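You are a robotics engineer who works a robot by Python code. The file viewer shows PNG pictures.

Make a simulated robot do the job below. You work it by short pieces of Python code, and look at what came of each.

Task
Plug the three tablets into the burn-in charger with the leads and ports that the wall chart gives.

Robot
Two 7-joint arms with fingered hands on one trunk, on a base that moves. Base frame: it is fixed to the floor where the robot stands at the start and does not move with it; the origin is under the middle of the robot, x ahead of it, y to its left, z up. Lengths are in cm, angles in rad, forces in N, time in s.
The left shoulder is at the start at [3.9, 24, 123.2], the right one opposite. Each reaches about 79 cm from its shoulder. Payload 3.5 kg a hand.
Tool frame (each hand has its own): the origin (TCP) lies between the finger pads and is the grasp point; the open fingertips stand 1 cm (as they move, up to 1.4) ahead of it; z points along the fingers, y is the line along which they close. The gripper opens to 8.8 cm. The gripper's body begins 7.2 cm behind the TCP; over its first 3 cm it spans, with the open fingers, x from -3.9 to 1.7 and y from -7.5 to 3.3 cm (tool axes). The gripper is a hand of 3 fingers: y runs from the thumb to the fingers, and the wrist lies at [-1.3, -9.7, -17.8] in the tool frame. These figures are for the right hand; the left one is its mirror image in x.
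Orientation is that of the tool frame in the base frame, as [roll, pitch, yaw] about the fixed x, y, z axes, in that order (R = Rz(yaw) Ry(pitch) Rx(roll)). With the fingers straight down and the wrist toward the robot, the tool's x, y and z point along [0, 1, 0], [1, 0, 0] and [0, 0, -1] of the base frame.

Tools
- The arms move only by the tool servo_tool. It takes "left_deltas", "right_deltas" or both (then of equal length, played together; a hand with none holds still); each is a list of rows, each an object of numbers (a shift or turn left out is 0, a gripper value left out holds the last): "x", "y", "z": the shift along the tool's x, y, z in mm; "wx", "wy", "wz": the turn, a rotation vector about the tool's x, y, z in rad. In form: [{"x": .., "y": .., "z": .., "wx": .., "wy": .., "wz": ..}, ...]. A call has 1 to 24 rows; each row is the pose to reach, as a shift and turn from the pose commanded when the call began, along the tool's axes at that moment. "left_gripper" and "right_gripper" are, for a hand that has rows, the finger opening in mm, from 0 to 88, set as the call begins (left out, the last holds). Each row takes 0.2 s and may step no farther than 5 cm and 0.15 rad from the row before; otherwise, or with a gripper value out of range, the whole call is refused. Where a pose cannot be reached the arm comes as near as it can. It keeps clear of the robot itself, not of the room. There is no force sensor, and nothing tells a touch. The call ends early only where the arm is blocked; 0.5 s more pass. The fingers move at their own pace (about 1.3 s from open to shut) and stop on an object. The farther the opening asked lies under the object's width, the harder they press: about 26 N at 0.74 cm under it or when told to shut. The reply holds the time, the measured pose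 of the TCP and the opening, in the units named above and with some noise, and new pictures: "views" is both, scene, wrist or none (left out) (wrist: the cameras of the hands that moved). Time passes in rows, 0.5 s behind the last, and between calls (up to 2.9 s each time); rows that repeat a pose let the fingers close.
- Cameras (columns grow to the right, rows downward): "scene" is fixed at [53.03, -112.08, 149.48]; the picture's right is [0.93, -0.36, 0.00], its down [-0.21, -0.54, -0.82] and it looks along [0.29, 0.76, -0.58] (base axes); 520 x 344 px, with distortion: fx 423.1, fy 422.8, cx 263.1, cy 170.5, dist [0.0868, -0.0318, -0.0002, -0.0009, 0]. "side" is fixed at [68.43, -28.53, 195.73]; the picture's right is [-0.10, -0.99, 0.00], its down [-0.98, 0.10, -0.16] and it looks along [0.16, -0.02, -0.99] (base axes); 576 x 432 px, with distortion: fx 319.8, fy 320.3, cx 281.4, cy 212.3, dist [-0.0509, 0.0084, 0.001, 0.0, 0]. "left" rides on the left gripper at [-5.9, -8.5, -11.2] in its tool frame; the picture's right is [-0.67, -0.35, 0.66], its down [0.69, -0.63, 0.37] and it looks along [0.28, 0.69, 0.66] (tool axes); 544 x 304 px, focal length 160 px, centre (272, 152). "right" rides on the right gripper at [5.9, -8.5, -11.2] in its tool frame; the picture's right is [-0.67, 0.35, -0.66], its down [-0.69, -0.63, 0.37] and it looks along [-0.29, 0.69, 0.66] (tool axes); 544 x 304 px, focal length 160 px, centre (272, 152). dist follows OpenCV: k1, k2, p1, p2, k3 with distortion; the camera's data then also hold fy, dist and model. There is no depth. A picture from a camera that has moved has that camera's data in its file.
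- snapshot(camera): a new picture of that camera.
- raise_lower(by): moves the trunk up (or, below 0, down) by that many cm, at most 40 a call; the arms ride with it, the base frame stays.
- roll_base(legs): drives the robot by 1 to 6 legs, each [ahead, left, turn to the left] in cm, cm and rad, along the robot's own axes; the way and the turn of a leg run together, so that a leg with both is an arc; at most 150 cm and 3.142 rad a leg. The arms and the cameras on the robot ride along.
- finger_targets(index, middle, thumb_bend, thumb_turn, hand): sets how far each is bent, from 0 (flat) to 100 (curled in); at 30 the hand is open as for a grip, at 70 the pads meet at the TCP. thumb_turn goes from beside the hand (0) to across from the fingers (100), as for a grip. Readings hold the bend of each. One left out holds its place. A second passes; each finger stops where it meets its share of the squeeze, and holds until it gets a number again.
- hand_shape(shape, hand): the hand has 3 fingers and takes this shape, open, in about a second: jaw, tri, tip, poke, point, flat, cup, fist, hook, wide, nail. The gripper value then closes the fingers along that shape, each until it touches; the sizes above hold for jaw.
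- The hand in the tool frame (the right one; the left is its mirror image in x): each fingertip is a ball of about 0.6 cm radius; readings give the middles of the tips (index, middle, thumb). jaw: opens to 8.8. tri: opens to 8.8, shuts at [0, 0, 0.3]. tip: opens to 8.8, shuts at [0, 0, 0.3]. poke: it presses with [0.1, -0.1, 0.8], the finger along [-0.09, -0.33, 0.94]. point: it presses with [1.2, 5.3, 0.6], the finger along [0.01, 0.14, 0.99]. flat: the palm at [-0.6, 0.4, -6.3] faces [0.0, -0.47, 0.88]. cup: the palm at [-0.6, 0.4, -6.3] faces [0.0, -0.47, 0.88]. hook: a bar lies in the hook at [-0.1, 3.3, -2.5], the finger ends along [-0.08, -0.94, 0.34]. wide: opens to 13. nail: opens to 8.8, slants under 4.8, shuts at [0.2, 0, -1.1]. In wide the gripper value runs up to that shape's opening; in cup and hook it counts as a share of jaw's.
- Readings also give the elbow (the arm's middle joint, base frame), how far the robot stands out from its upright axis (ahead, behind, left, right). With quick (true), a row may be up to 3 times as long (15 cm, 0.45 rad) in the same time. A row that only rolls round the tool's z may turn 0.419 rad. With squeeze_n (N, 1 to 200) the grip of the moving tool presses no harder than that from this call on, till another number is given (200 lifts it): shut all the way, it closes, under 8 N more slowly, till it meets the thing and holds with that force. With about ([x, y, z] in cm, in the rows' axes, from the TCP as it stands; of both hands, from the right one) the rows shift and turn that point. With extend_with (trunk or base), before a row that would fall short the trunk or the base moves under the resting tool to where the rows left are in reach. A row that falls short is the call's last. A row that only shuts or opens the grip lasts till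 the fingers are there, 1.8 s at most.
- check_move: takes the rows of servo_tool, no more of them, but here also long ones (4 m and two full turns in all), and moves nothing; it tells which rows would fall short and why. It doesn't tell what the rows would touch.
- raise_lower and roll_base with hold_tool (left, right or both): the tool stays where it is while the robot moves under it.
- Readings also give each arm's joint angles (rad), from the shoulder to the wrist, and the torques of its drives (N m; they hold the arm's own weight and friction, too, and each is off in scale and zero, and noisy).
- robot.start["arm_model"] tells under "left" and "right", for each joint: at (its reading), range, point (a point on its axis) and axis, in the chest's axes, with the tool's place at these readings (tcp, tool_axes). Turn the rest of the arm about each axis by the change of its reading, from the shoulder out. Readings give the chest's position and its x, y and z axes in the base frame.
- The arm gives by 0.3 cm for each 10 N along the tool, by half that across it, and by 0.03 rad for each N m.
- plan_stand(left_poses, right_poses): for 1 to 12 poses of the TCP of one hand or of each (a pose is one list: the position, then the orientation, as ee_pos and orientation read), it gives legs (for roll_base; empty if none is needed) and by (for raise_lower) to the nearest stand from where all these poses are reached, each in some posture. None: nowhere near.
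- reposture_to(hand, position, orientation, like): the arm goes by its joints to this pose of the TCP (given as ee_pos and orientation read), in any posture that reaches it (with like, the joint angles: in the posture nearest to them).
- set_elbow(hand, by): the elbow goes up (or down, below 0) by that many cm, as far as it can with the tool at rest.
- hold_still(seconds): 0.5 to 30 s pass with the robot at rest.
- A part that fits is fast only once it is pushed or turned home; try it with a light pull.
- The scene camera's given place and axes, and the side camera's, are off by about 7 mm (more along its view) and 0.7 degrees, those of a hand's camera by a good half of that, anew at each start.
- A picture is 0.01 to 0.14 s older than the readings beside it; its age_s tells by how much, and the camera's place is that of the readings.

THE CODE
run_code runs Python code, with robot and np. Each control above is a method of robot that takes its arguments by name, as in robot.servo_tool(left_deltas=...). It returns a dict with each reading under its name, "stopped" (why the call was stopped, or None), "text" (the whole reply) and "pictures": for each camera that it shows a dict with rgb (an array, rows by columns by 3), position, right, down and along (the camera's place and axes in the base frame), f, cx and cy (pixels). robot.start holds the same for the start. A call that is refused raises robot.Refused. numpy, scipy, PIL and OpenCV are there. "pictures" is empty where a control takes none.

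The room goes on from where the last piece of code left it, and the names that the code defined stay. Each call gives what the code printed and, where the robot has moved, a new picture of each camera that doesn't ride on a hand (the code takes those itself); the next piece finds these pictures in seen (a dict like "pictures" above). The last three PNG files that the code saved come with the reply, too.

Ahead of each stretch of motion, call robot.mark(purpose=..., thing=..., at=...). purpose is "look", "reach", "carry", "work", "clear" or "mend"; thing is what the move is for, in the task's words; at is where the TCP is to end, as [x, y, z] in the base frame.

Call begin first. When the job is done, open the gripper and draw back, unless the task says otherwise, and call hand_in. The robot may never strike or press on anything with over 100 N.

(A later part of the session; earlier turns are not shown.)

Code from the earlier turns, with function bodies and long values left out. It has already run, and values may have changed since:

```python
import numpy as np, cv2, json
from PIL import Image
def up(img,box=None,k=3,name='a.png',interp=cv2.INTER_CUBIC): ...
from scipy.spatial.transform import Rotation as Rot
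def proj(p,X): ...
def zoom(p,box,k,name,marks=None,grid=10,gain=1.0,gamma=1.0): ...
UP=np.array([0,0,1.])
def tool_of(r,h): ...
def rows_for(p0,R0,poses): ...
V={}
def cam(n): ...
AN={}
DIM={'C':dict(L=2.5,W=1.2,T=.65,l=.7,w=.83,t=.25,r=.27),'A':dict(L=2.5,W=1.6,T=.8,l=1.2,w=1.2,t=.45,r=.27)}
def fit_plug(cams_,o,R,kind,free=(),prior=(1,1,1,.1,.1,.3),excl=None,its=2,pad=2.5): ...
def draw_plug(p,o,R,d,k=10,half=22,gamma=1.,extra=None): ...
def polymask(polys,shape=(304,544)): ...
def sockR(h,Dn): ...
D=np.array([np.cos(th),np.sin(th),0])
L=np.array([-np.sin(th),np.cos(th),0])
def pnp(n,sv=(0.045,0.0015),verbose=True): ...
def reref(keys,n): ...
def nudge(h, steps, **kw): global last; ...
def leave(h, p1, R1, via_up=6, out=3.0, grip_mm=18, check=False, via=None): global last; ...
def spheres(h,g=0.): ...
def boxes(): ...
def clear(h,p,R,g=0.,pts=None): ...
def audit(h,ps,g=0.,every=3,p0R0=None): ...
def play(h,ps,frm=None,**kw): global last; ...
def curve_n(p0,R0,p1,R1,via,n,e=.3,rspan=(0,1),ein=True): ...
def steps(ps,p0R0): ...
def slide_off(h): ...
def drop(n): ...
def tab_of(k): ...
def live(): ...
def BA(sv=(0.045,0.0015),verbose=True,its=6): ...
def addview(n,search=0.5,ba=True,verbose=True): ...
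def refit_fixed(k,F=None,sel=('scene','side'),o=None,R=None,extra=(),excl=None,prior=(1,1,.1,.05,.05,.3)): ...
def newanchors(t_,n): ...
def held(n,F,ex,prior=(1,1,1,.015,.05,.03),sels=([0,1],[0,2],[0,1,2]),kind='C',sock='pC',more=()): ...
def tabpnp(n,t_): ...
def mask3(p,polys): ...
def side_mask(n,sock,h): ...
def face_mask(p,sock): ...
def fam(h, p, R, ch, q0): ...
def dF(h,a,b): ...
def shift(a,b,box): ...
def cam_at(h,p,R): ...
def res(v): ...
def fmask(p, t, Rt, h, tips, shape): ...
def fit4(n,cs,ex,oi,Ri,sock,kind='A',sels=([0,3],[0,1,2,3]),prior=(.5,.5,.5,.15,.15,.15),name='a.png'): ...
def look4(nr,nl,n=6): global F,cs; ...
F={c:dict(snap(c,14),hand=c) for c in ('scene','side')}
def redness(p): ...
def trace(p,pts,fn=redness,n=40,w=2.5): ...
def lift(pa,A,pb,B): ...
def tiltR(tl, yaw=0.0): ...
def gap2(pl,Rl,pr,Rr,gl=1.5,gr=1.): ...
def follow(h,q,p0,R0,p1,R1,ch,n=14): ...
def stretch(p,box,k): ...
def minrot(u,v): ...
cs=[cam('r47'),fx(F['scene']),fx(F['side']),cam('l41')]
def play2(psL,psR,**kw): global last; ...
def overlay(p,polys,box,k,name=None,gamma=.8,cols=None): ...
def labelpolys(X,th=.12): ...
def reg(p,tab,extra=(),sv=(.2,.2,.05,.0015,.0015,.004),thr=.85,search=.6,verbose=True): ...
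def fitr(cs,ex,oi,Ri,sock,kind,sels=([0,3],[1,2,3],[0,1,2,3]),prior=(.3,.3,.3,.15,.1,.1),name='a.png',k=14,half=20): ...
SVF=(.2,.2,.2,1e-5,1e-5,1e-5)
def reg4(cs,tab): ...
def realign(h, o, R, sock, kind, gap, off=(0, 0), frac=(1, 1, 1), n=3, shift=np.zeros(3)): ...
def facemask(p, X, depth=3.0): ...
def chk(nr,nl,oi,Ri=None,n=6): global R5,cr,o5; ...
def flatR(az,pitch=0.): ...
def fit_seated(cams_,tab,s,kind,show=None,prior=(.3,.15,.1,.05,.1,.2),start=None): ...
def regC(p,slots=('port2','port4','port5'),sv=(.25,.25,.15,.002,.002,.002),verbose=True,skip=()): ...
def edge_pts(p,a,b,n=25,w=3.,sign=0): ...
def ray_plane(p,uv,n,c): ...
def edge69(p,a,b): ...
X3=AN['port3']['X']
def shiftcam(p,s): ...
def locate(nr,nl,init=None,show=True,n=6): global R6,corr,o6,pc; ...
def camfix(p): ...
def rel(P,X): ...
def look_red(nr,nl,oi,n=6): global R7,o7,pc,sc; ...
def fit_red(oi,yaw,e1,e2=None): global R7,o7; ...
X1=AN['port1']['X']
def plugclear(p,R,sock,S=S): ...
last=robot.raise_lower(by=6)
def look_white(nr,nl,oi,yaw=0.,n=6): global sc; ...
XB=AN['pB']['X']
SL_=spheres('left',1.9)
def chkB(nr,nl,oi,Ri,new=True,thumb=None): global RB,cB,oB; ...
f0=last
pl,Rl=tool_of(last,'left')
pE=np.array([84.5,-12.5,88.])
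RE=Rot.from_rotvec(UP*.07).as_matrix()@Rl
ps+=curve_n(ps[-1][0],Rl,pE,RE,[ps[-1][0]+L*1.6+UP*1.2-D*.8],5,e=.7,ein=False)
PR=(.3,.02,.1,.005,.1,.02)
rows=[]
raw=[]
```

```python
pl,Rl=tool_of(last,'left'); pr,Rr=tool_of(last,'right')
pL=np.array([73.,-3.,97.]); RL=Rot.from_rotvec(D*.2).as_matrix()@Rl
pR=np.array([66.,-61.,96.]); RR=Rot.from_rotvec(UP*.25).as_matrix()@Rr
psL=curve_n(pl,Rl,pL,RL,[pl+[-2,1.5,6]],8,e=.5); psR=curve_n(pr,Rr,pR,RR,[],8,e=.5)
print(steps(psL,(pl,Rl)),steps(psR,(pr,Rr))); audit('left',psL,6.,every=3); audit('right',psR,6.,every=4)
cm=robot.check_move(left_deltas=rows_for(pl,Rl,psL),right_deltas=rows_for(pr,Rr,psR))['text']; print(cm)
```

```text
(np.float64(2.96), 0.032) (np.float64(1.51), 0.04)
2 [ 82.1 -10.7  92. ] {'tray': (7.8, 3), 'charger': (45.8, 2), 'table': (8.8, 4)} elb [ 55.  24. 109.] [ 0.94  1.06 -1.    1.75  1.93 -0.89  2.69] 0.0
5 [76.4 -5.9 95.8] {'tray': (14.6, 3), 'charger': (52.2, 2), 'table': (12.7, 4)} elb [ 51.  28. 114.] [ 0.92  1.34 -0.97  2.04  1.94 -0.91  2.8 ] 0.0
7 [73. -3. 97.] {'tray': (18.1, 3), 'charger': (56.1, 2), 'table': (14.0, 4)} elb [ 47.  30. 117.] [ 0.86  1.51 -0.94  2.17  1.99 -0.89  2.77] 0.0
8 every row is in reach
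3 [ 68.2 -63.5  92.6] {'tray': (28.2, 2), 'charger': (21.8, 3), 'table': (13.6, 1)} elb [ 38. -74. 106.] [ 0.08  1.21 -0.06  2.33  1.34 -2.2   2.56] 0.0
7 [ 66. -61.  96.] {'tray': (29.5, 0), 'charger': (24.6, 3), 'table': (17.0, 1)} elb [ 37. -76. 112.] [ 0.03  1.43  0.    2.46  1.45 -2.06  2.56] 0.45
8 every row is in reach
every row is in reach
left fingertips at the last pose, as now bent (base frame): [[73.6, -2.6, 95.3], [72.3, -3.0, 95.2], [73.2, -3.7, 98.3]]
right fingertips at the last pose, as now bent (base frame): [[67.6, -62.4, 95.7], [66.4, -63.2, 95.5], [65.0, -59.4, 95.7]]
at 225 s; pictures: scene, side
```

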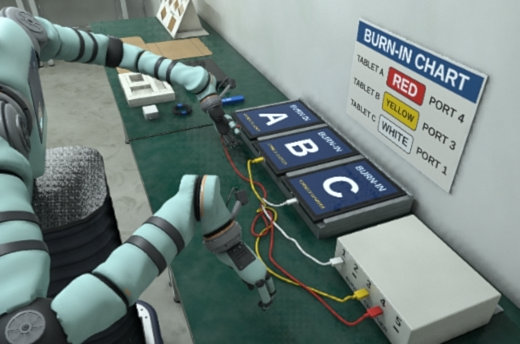

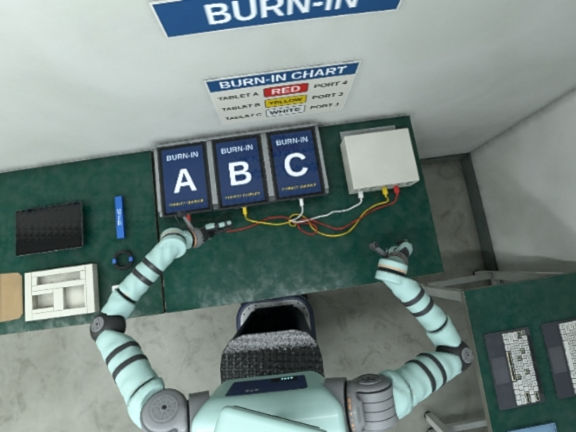

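```python
pR=np.array([69.5,-67.5,96.]); psR=curve_n(pr,Rr,pR,Rr,[],8,e=.5); audit('right',psR,6.,every=8)
assert robot.check_move(left_deltas=rows_for(pl,Rl,psL),right_deltas=rows_for(pr,Rr,psR))['text'].startswith('every row')
robot.mark(purpose='clear',thing='tablets and charger',at=[float(x) for x in pL])
play2(psL,psR,left_gripper=70,right_gripper=70)
look4('r90','l84',10)
up(np.vstack([V['l84']['rgb'],V['r90']['rgb']]),None,2,'a.png')
up(F['side']['rgb'][55:275,140:440],None,4,'b.png')
up(F['scene']['rgb'][95:344,200:510],None,4,'c.png')
for tab,s in (('A','pA'),('B','pB'),('C','pC')): fit_seated([cs[3],cs[1],cs[2]],tab,s,'C',prior=PR)
q0_=regC(cs[0],slots=('port2','port5'),verbose=False); q1_=regC(cs[1],slots=('port2','port5'),sv=SVF,verbose=False)
print('charger shift seen by scene',(cs[1]['position']-q1_['position']).round(2))
for s in ('port1','port3','port4'):
    Xs=AN[s]['X']; o,R,d,sd,c=fit_plug([q0_,q1_],Xs-D*.08,sockR(None,D),'A',prior=PR,its=4,pad=2.2)
    print(s,'front',rel(o,Xs),'rear',rel(o-R[:,0]*2.53,Xs),np.degrees(Rot.from_matrix(R@sockR(None,D).T).as_rotvec()).round(1))
```

```text
7 [ 69.5 -67.5  96. ] {'tray': (29.8, 2), 'charger': (22.4, 0), 'table': (17.0, 1)} elb [ 39. -75. 109.] [ 0.11  1.29  0.04  2.23  1.49 -2.25  2.61] 0.01
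8 every row is in reach
t 226.9 stopped None left [73.0, -2.88, 96.88] [-1.852, 0.068, -2.883] gap 7.03 tips [[-0.5, 4.12, 0.31], [0.9, 4.03, 0.27], [-0.01, -4.28, 0.29]] 
  q [0.86, 1.517, -0.939, 2.171, 1.99, -0.883, 2.766] tau [7.59, 7.41, 5.18, 0.37, 0.11, 0.27, 0.0] elbow [47.21, 30.27, 117.53] chest [30.95, -22.04, 117.18]
  err [ 0.    0.12 -0.12] [ 0.002 -0.002  0.001]
t 226.9 stopped None right [69.58, -67.63, 95.9] [-3.141, -0.157, 0.339] gap 6.99 tips [[0.55, 4.13, 0.3], [-0.98, 4.13, 0.4], [0.02, -4.21, 0.19]] 
  q [0.099, 1.304, 0.044, 2.234, 1.496, -2.239, 2.613] tau [6.03, 11.37, 6.89, 1.45, -0.26, -0.04, 0.17] elbow [38.56, -74.85, 108.39] chest [30.95, -22.04, 117.18]
  err [ 0.08 -0.13 -0.1 ] [0. 0. 0.]
pA ['left', 'scene', 'side'] front [-0.13  0.01  0.  ] rear [-2.66  0.09  0.02] rpy [ 0.   0.4 -1.8] 0.024 570
pB ['left', 'scene', 'side'] front [0.04 0.   0.01] rear [-2.49 -0.02 -0.01] rpy [-0.  -0.6  0.4] 0.015 388
pC ['left', 'scene', 'side'] front [-0.04  0.05  0.02] rear [-2.57  0.05  0.02] rpy [ 0.  -0.1  0.1] 0.017 267
charger shift seen by scene [-0.02  0.    0.01]
port1 front [[-0.26  0.11 -0.02]] rear [[-2.77  0.31  0.15]] [ 4.8  3.7 -4.6]
port3 front [[-0.23  0.02  0.  ]] rear [[-2.75 -0.06  0.11]] [-0.   2.5  1.7]
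port4 front [[-0.05  0.01  0.  ]] rear [[-2.58  0.04 -0.01]] [ 0.  -0.3 -0.7]
at 227 s; pictures: scene, side, a.png, b.png, c.png
```

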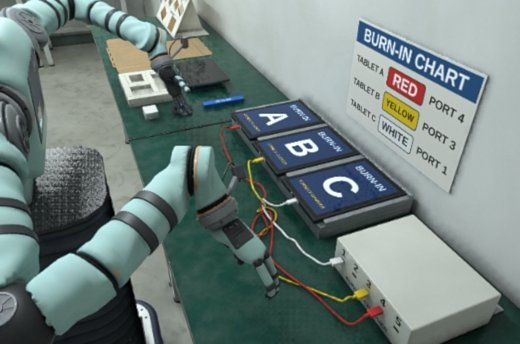

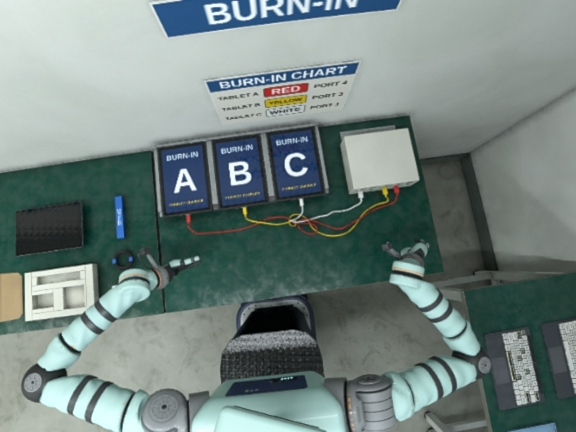

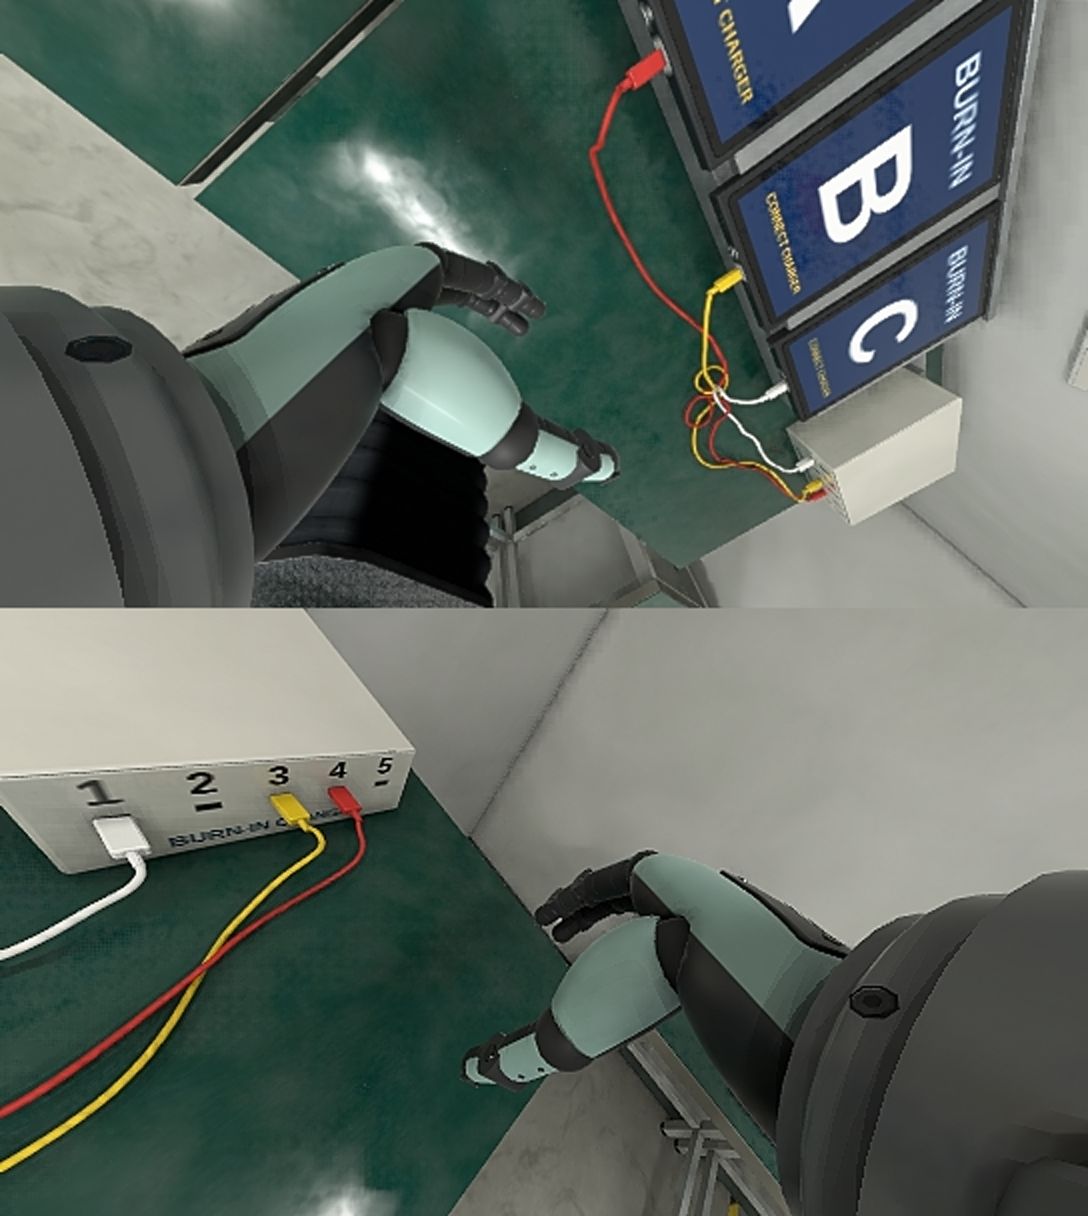

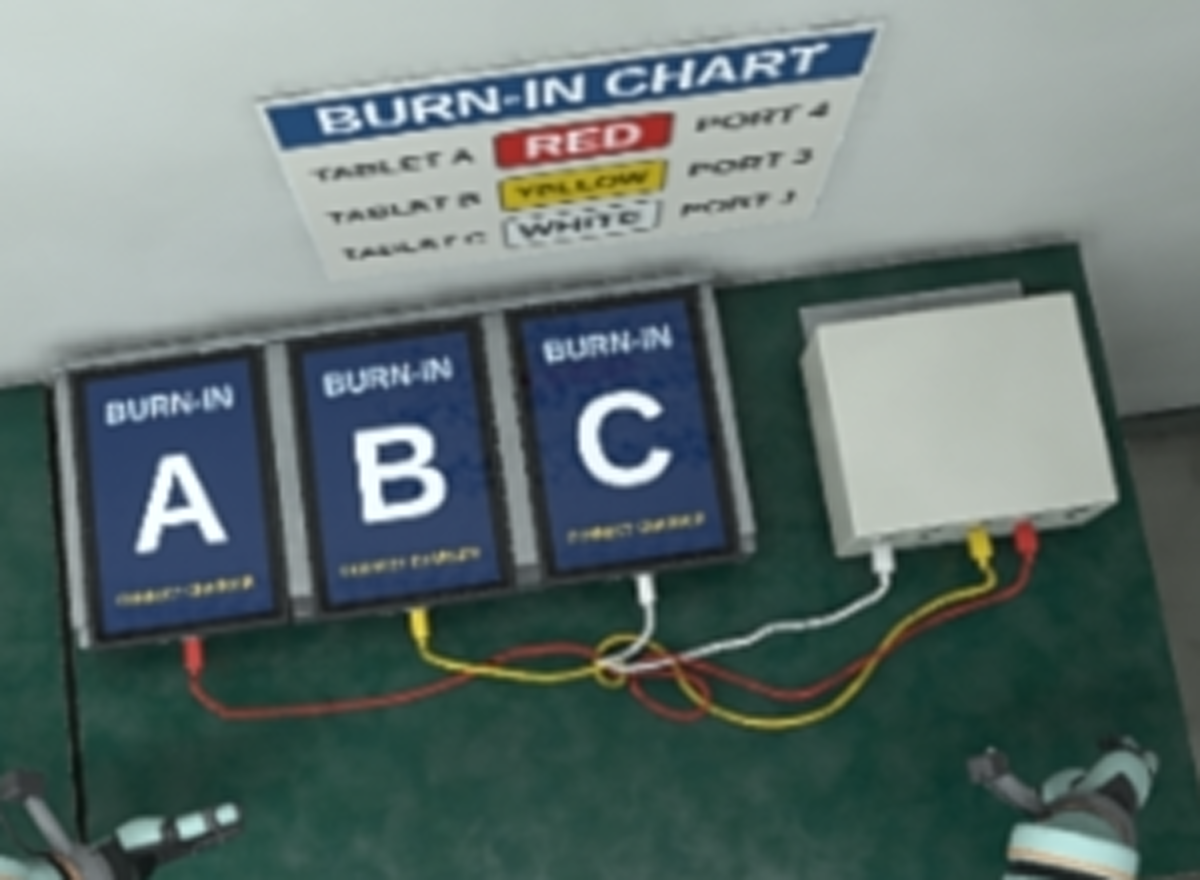

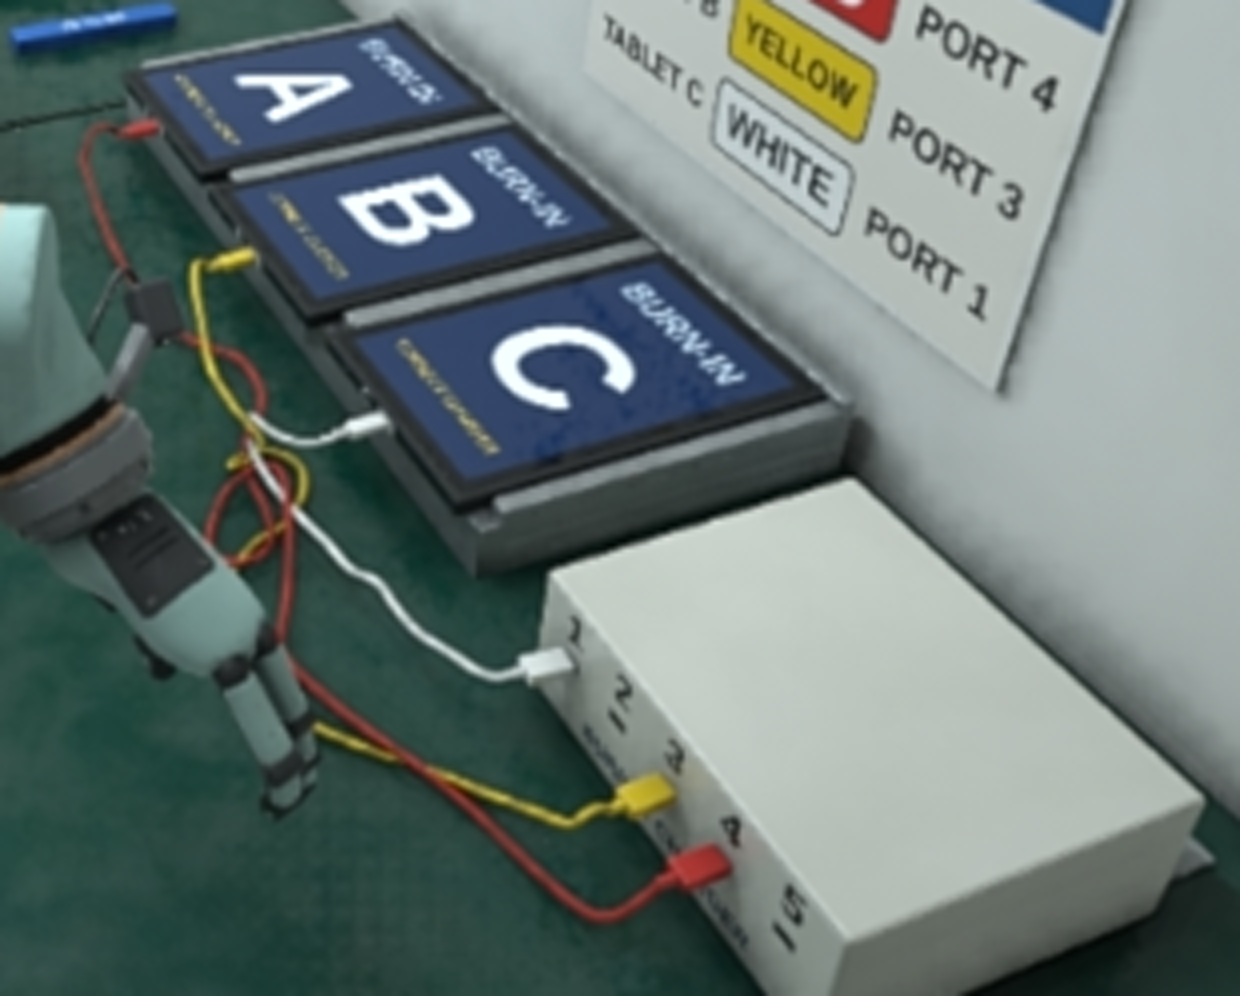

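```python
rows=[]
for n in ('r68','r85','r90'):
    p=regC(cam(n),slots=('port2','port5'),verbose=False); ims=[]
    for s in ('port1','port3','port4'):
        h=30 if (n=='r68' and s=='port1') else 20 if s=='port1' else 15
        ims.append(cv2.resize(draw_plug(p,AN[s]['X']-D*.06,sockR(None,D),DIM['A'],12,h,gamma=1.),(360,360),interpolation=cv2.INTER_AREA))
    c=proj(p,AN['port1']['X']-D*.8)[0].astype(int); h=30 if n=='r68' else 20
    ims.append(cv2.resize(zoom(p,(c[0]-h,c[1]-h,c[0]+h,c[1]+h),12,None,grid=0,gamma=1.3),(360,360),interpolation=cv2.INTER_AREA))
    rows.append(np.hstack(ims))
Image.fromarray(np.vstack(rows)).save('a.png')
ims=[draw_plug(q,AN[s]['X']-D*.06,sockR(None,D),DIM['A'],14,14,gamma=1.) for q in (q1_,cs[2]) for s in ('port1','port3','port4')]
Image.fromarray(np.vstack([np.hstack(ims[:3]),np.hstack(ims[3:])])).save('b.png')
p=cam('r84'); 
for n in ('r81','r84'):
    p=cam(n); Pf=np.array([X3[0],X3[1],86.2])-D*.1
    top=polymask([proj(p,np.array([Pf+L*12.3,Pf-L*5,Pf-L*5+D*8,Pf+L*12.3+D*8]))])
    o,R,d,sd,c=fit_plug([p],X1-D*.1,sockR(None,D),'A',prior=(.3,.0005,.3,.0005,.15,.0005),excl=[top|(polymask([[(246,194),(254,189),(260,186),(266,185),(272,186),(300,180),(300,215),(243,222)]]) if n=='r84' else polymask([[(243,197),(256,194.5),(270,196),(300,190),(300,215),(243,222)]]))],its=4,pad=2.2)
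    print(n,'front',rel(o,X1),'rear',rel(o-R[:,0]*2.53,X1),np.degrees(Rot.from_matrix(R@sockR(None,D).T).as_rotvec()).round(1))
```

```text
r81 front [[-0.15  0.    0.  ]] rear [[-2.66  0.34  0.  ]] [-0.   0.  -7.7]
r84 front [[-0.   -0.01  0.  ]] rear [[-2.53  0.15 -0.  ]] [ 0.  -0.  -3.6]
at 227 s; pictures: a.png, b.png
```

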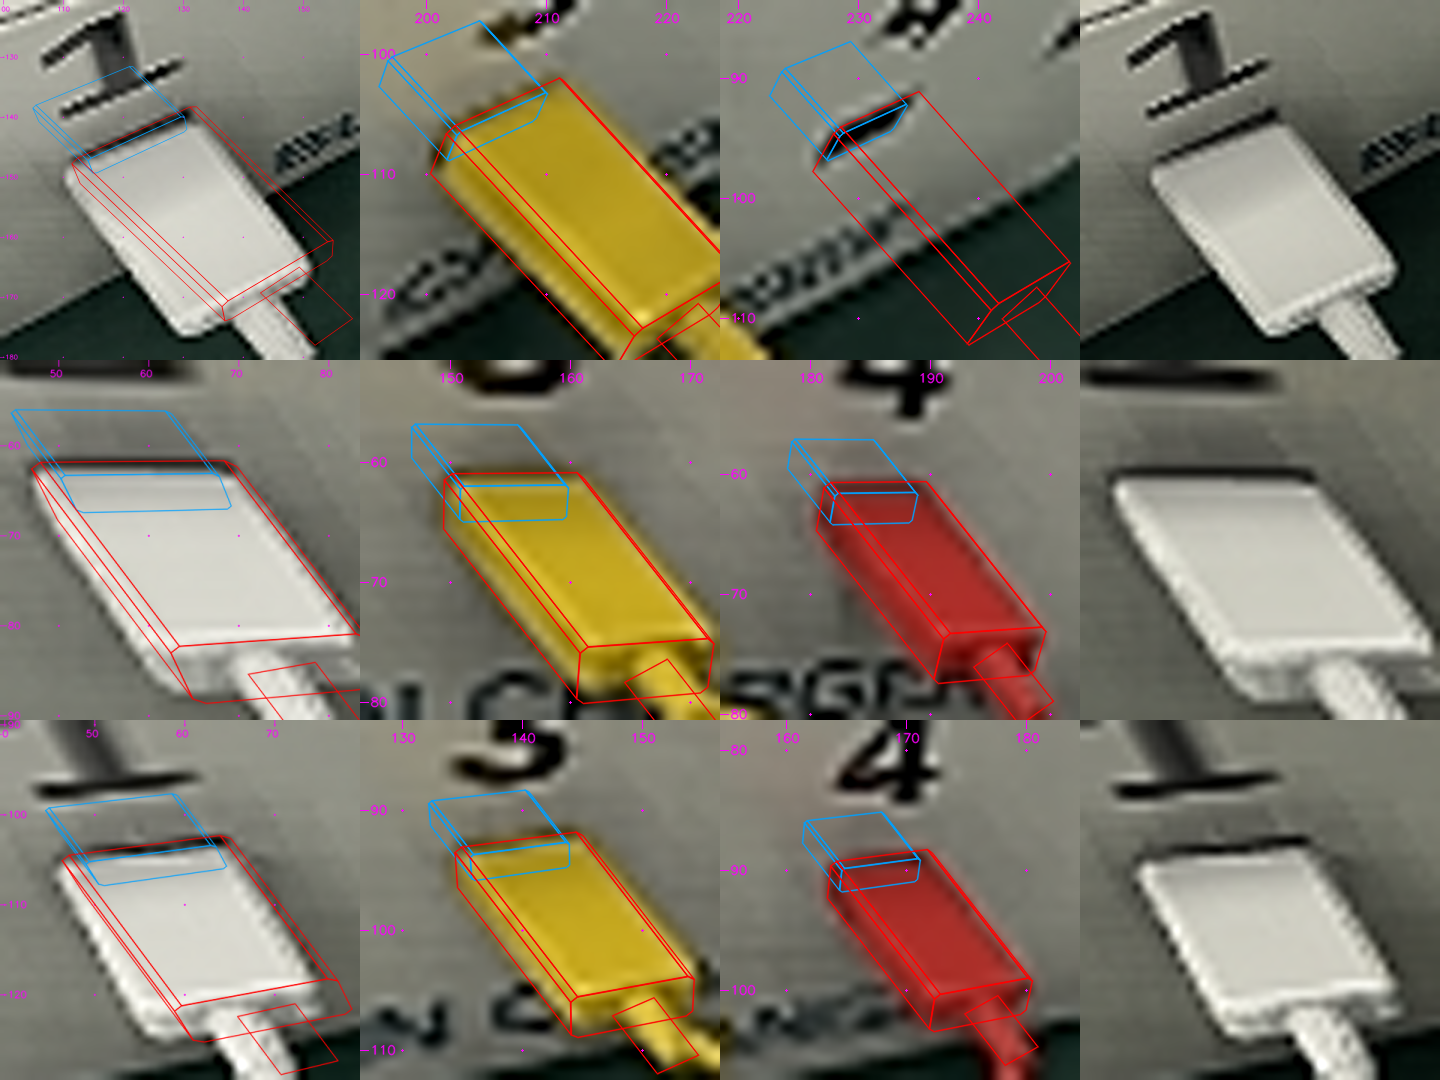

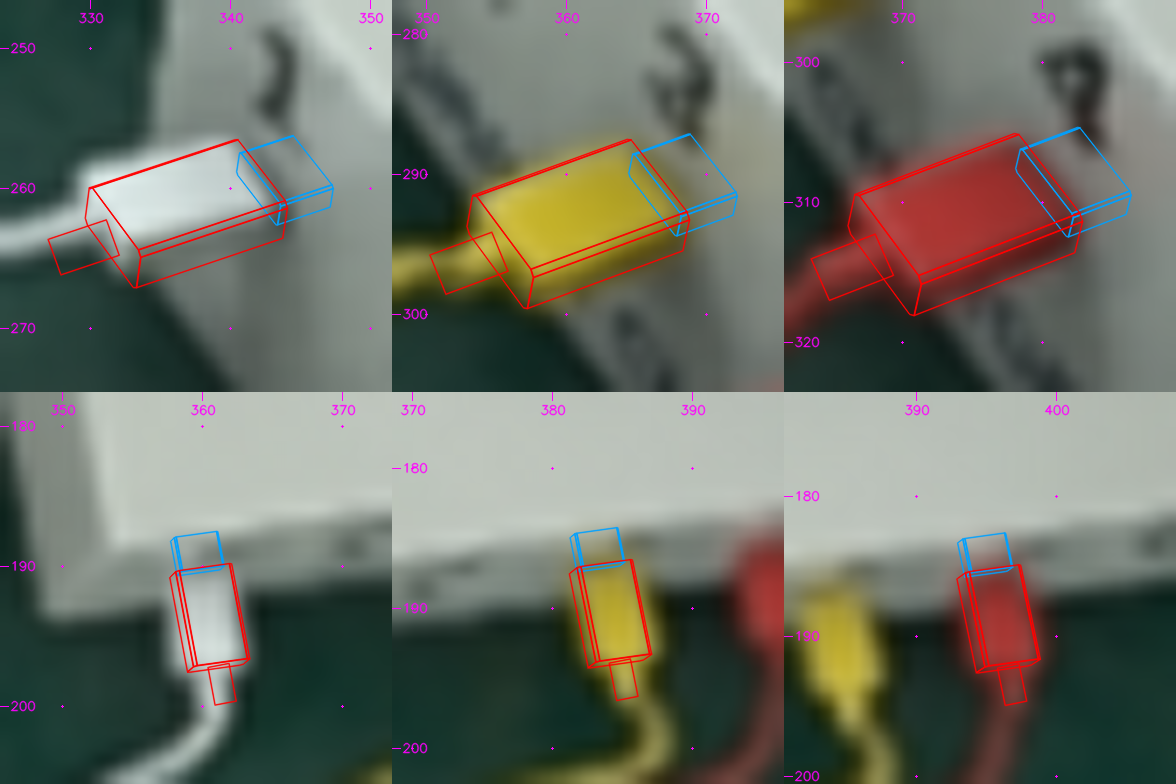

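```python
for n in ('r68','r85','r86','r87','r88','r89','r90'):
    p=regC(cam(n),slots=('port2','port5'),verbose=False); out=[]
    for s in ('port1','port3'):
        Xs=AN[s]['X']; o,R,d,sd,c=fit_plug([p],Xs-D*.08,Rot.from_rotvec(-UP*.05*(s=='port1')).as_matrix()@sockR(None,D),'A',prior=(.3,.0005,.3,.0005,.15,.0005),its=4,pad=2.2)
        out.append((s,rel(o,Xs)[0,:2].tolist(),rel(o-R[:,0]*2.53,Xs)[0,:2].tolist(),round(float(np.degrees(Rot.from_matrix(R@sockR(None,D).T).as_rotvec()[2])),1)))
    print(n,V[n]['rd']['t'],out)
Image.fromarray(np.hstack([zoom(V[n],(40,50,100,110),7,None,grid=10) for n in ('r85','r87','r89')])).save('a.png')
```

```text
r68 189.2 [('port1', [-0.22, 0.14], [-2.73, 0.46], -7.2), ('port3', [-0.05, -0.03], [-2.57, -0.13], 2.5)]
r85 218.0 [('port1', [-0.22, 0.05], [-2.75, 0.14], -1.9), ('port3', [-0.14, -0.02], [-2.66, -0.14], 2.8)]
r86 219.4 [('port1', [-0.22, 0.05], [-2.75, 0.15], -2.1), ('port3', [-0.14, -0.02], [-2.67, -0.14], 2.8)]
r87 221.0 [('port1', [-0.22, 0.1], [-2.74, 0.29], -4.3), ('port3', [-0.14, -0.03], [-2.67, -0.13], 2.4)]
r88 222.5 [('port1', [-0.22, 0.11], [-2.74, 0.3], -4.3), ('port3', [-0.15, -0.02], [-2.68, -0.15], 2.9)]
r89 224.7 [('port1', [-0.22, 0.11], [-2.75, 0.29], -4.3), ('port3', [-0.15, -0.03], [-2.68, -0.14], 2.6)]
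r90 226.9 [('port1', [-0.23, 0.1], [-2.75, 0.31], -4.8), ('port3', [-0.16, 0.01], [-2.69, -0.1], 2.4)]
at 227 s; pictures: a.png
```

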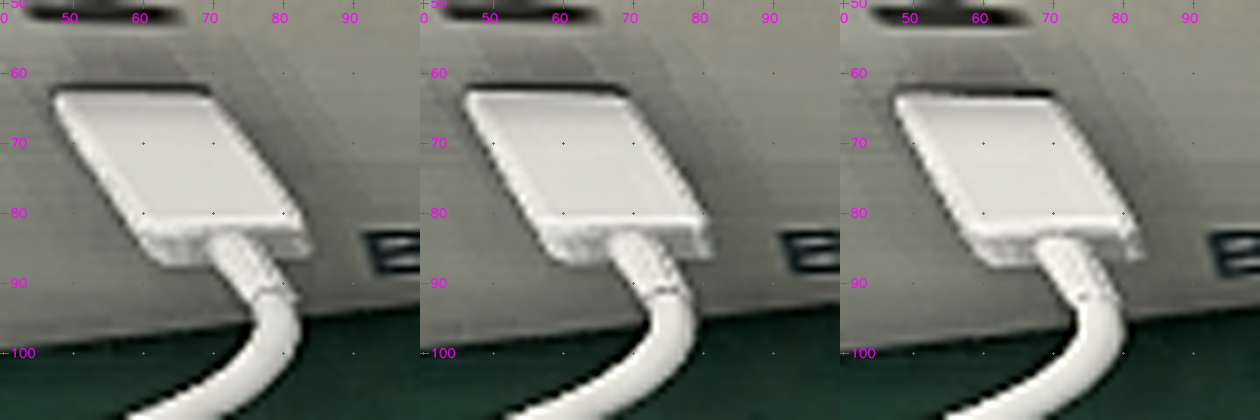

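Request:
hand_in()

```text
Handed in.
```

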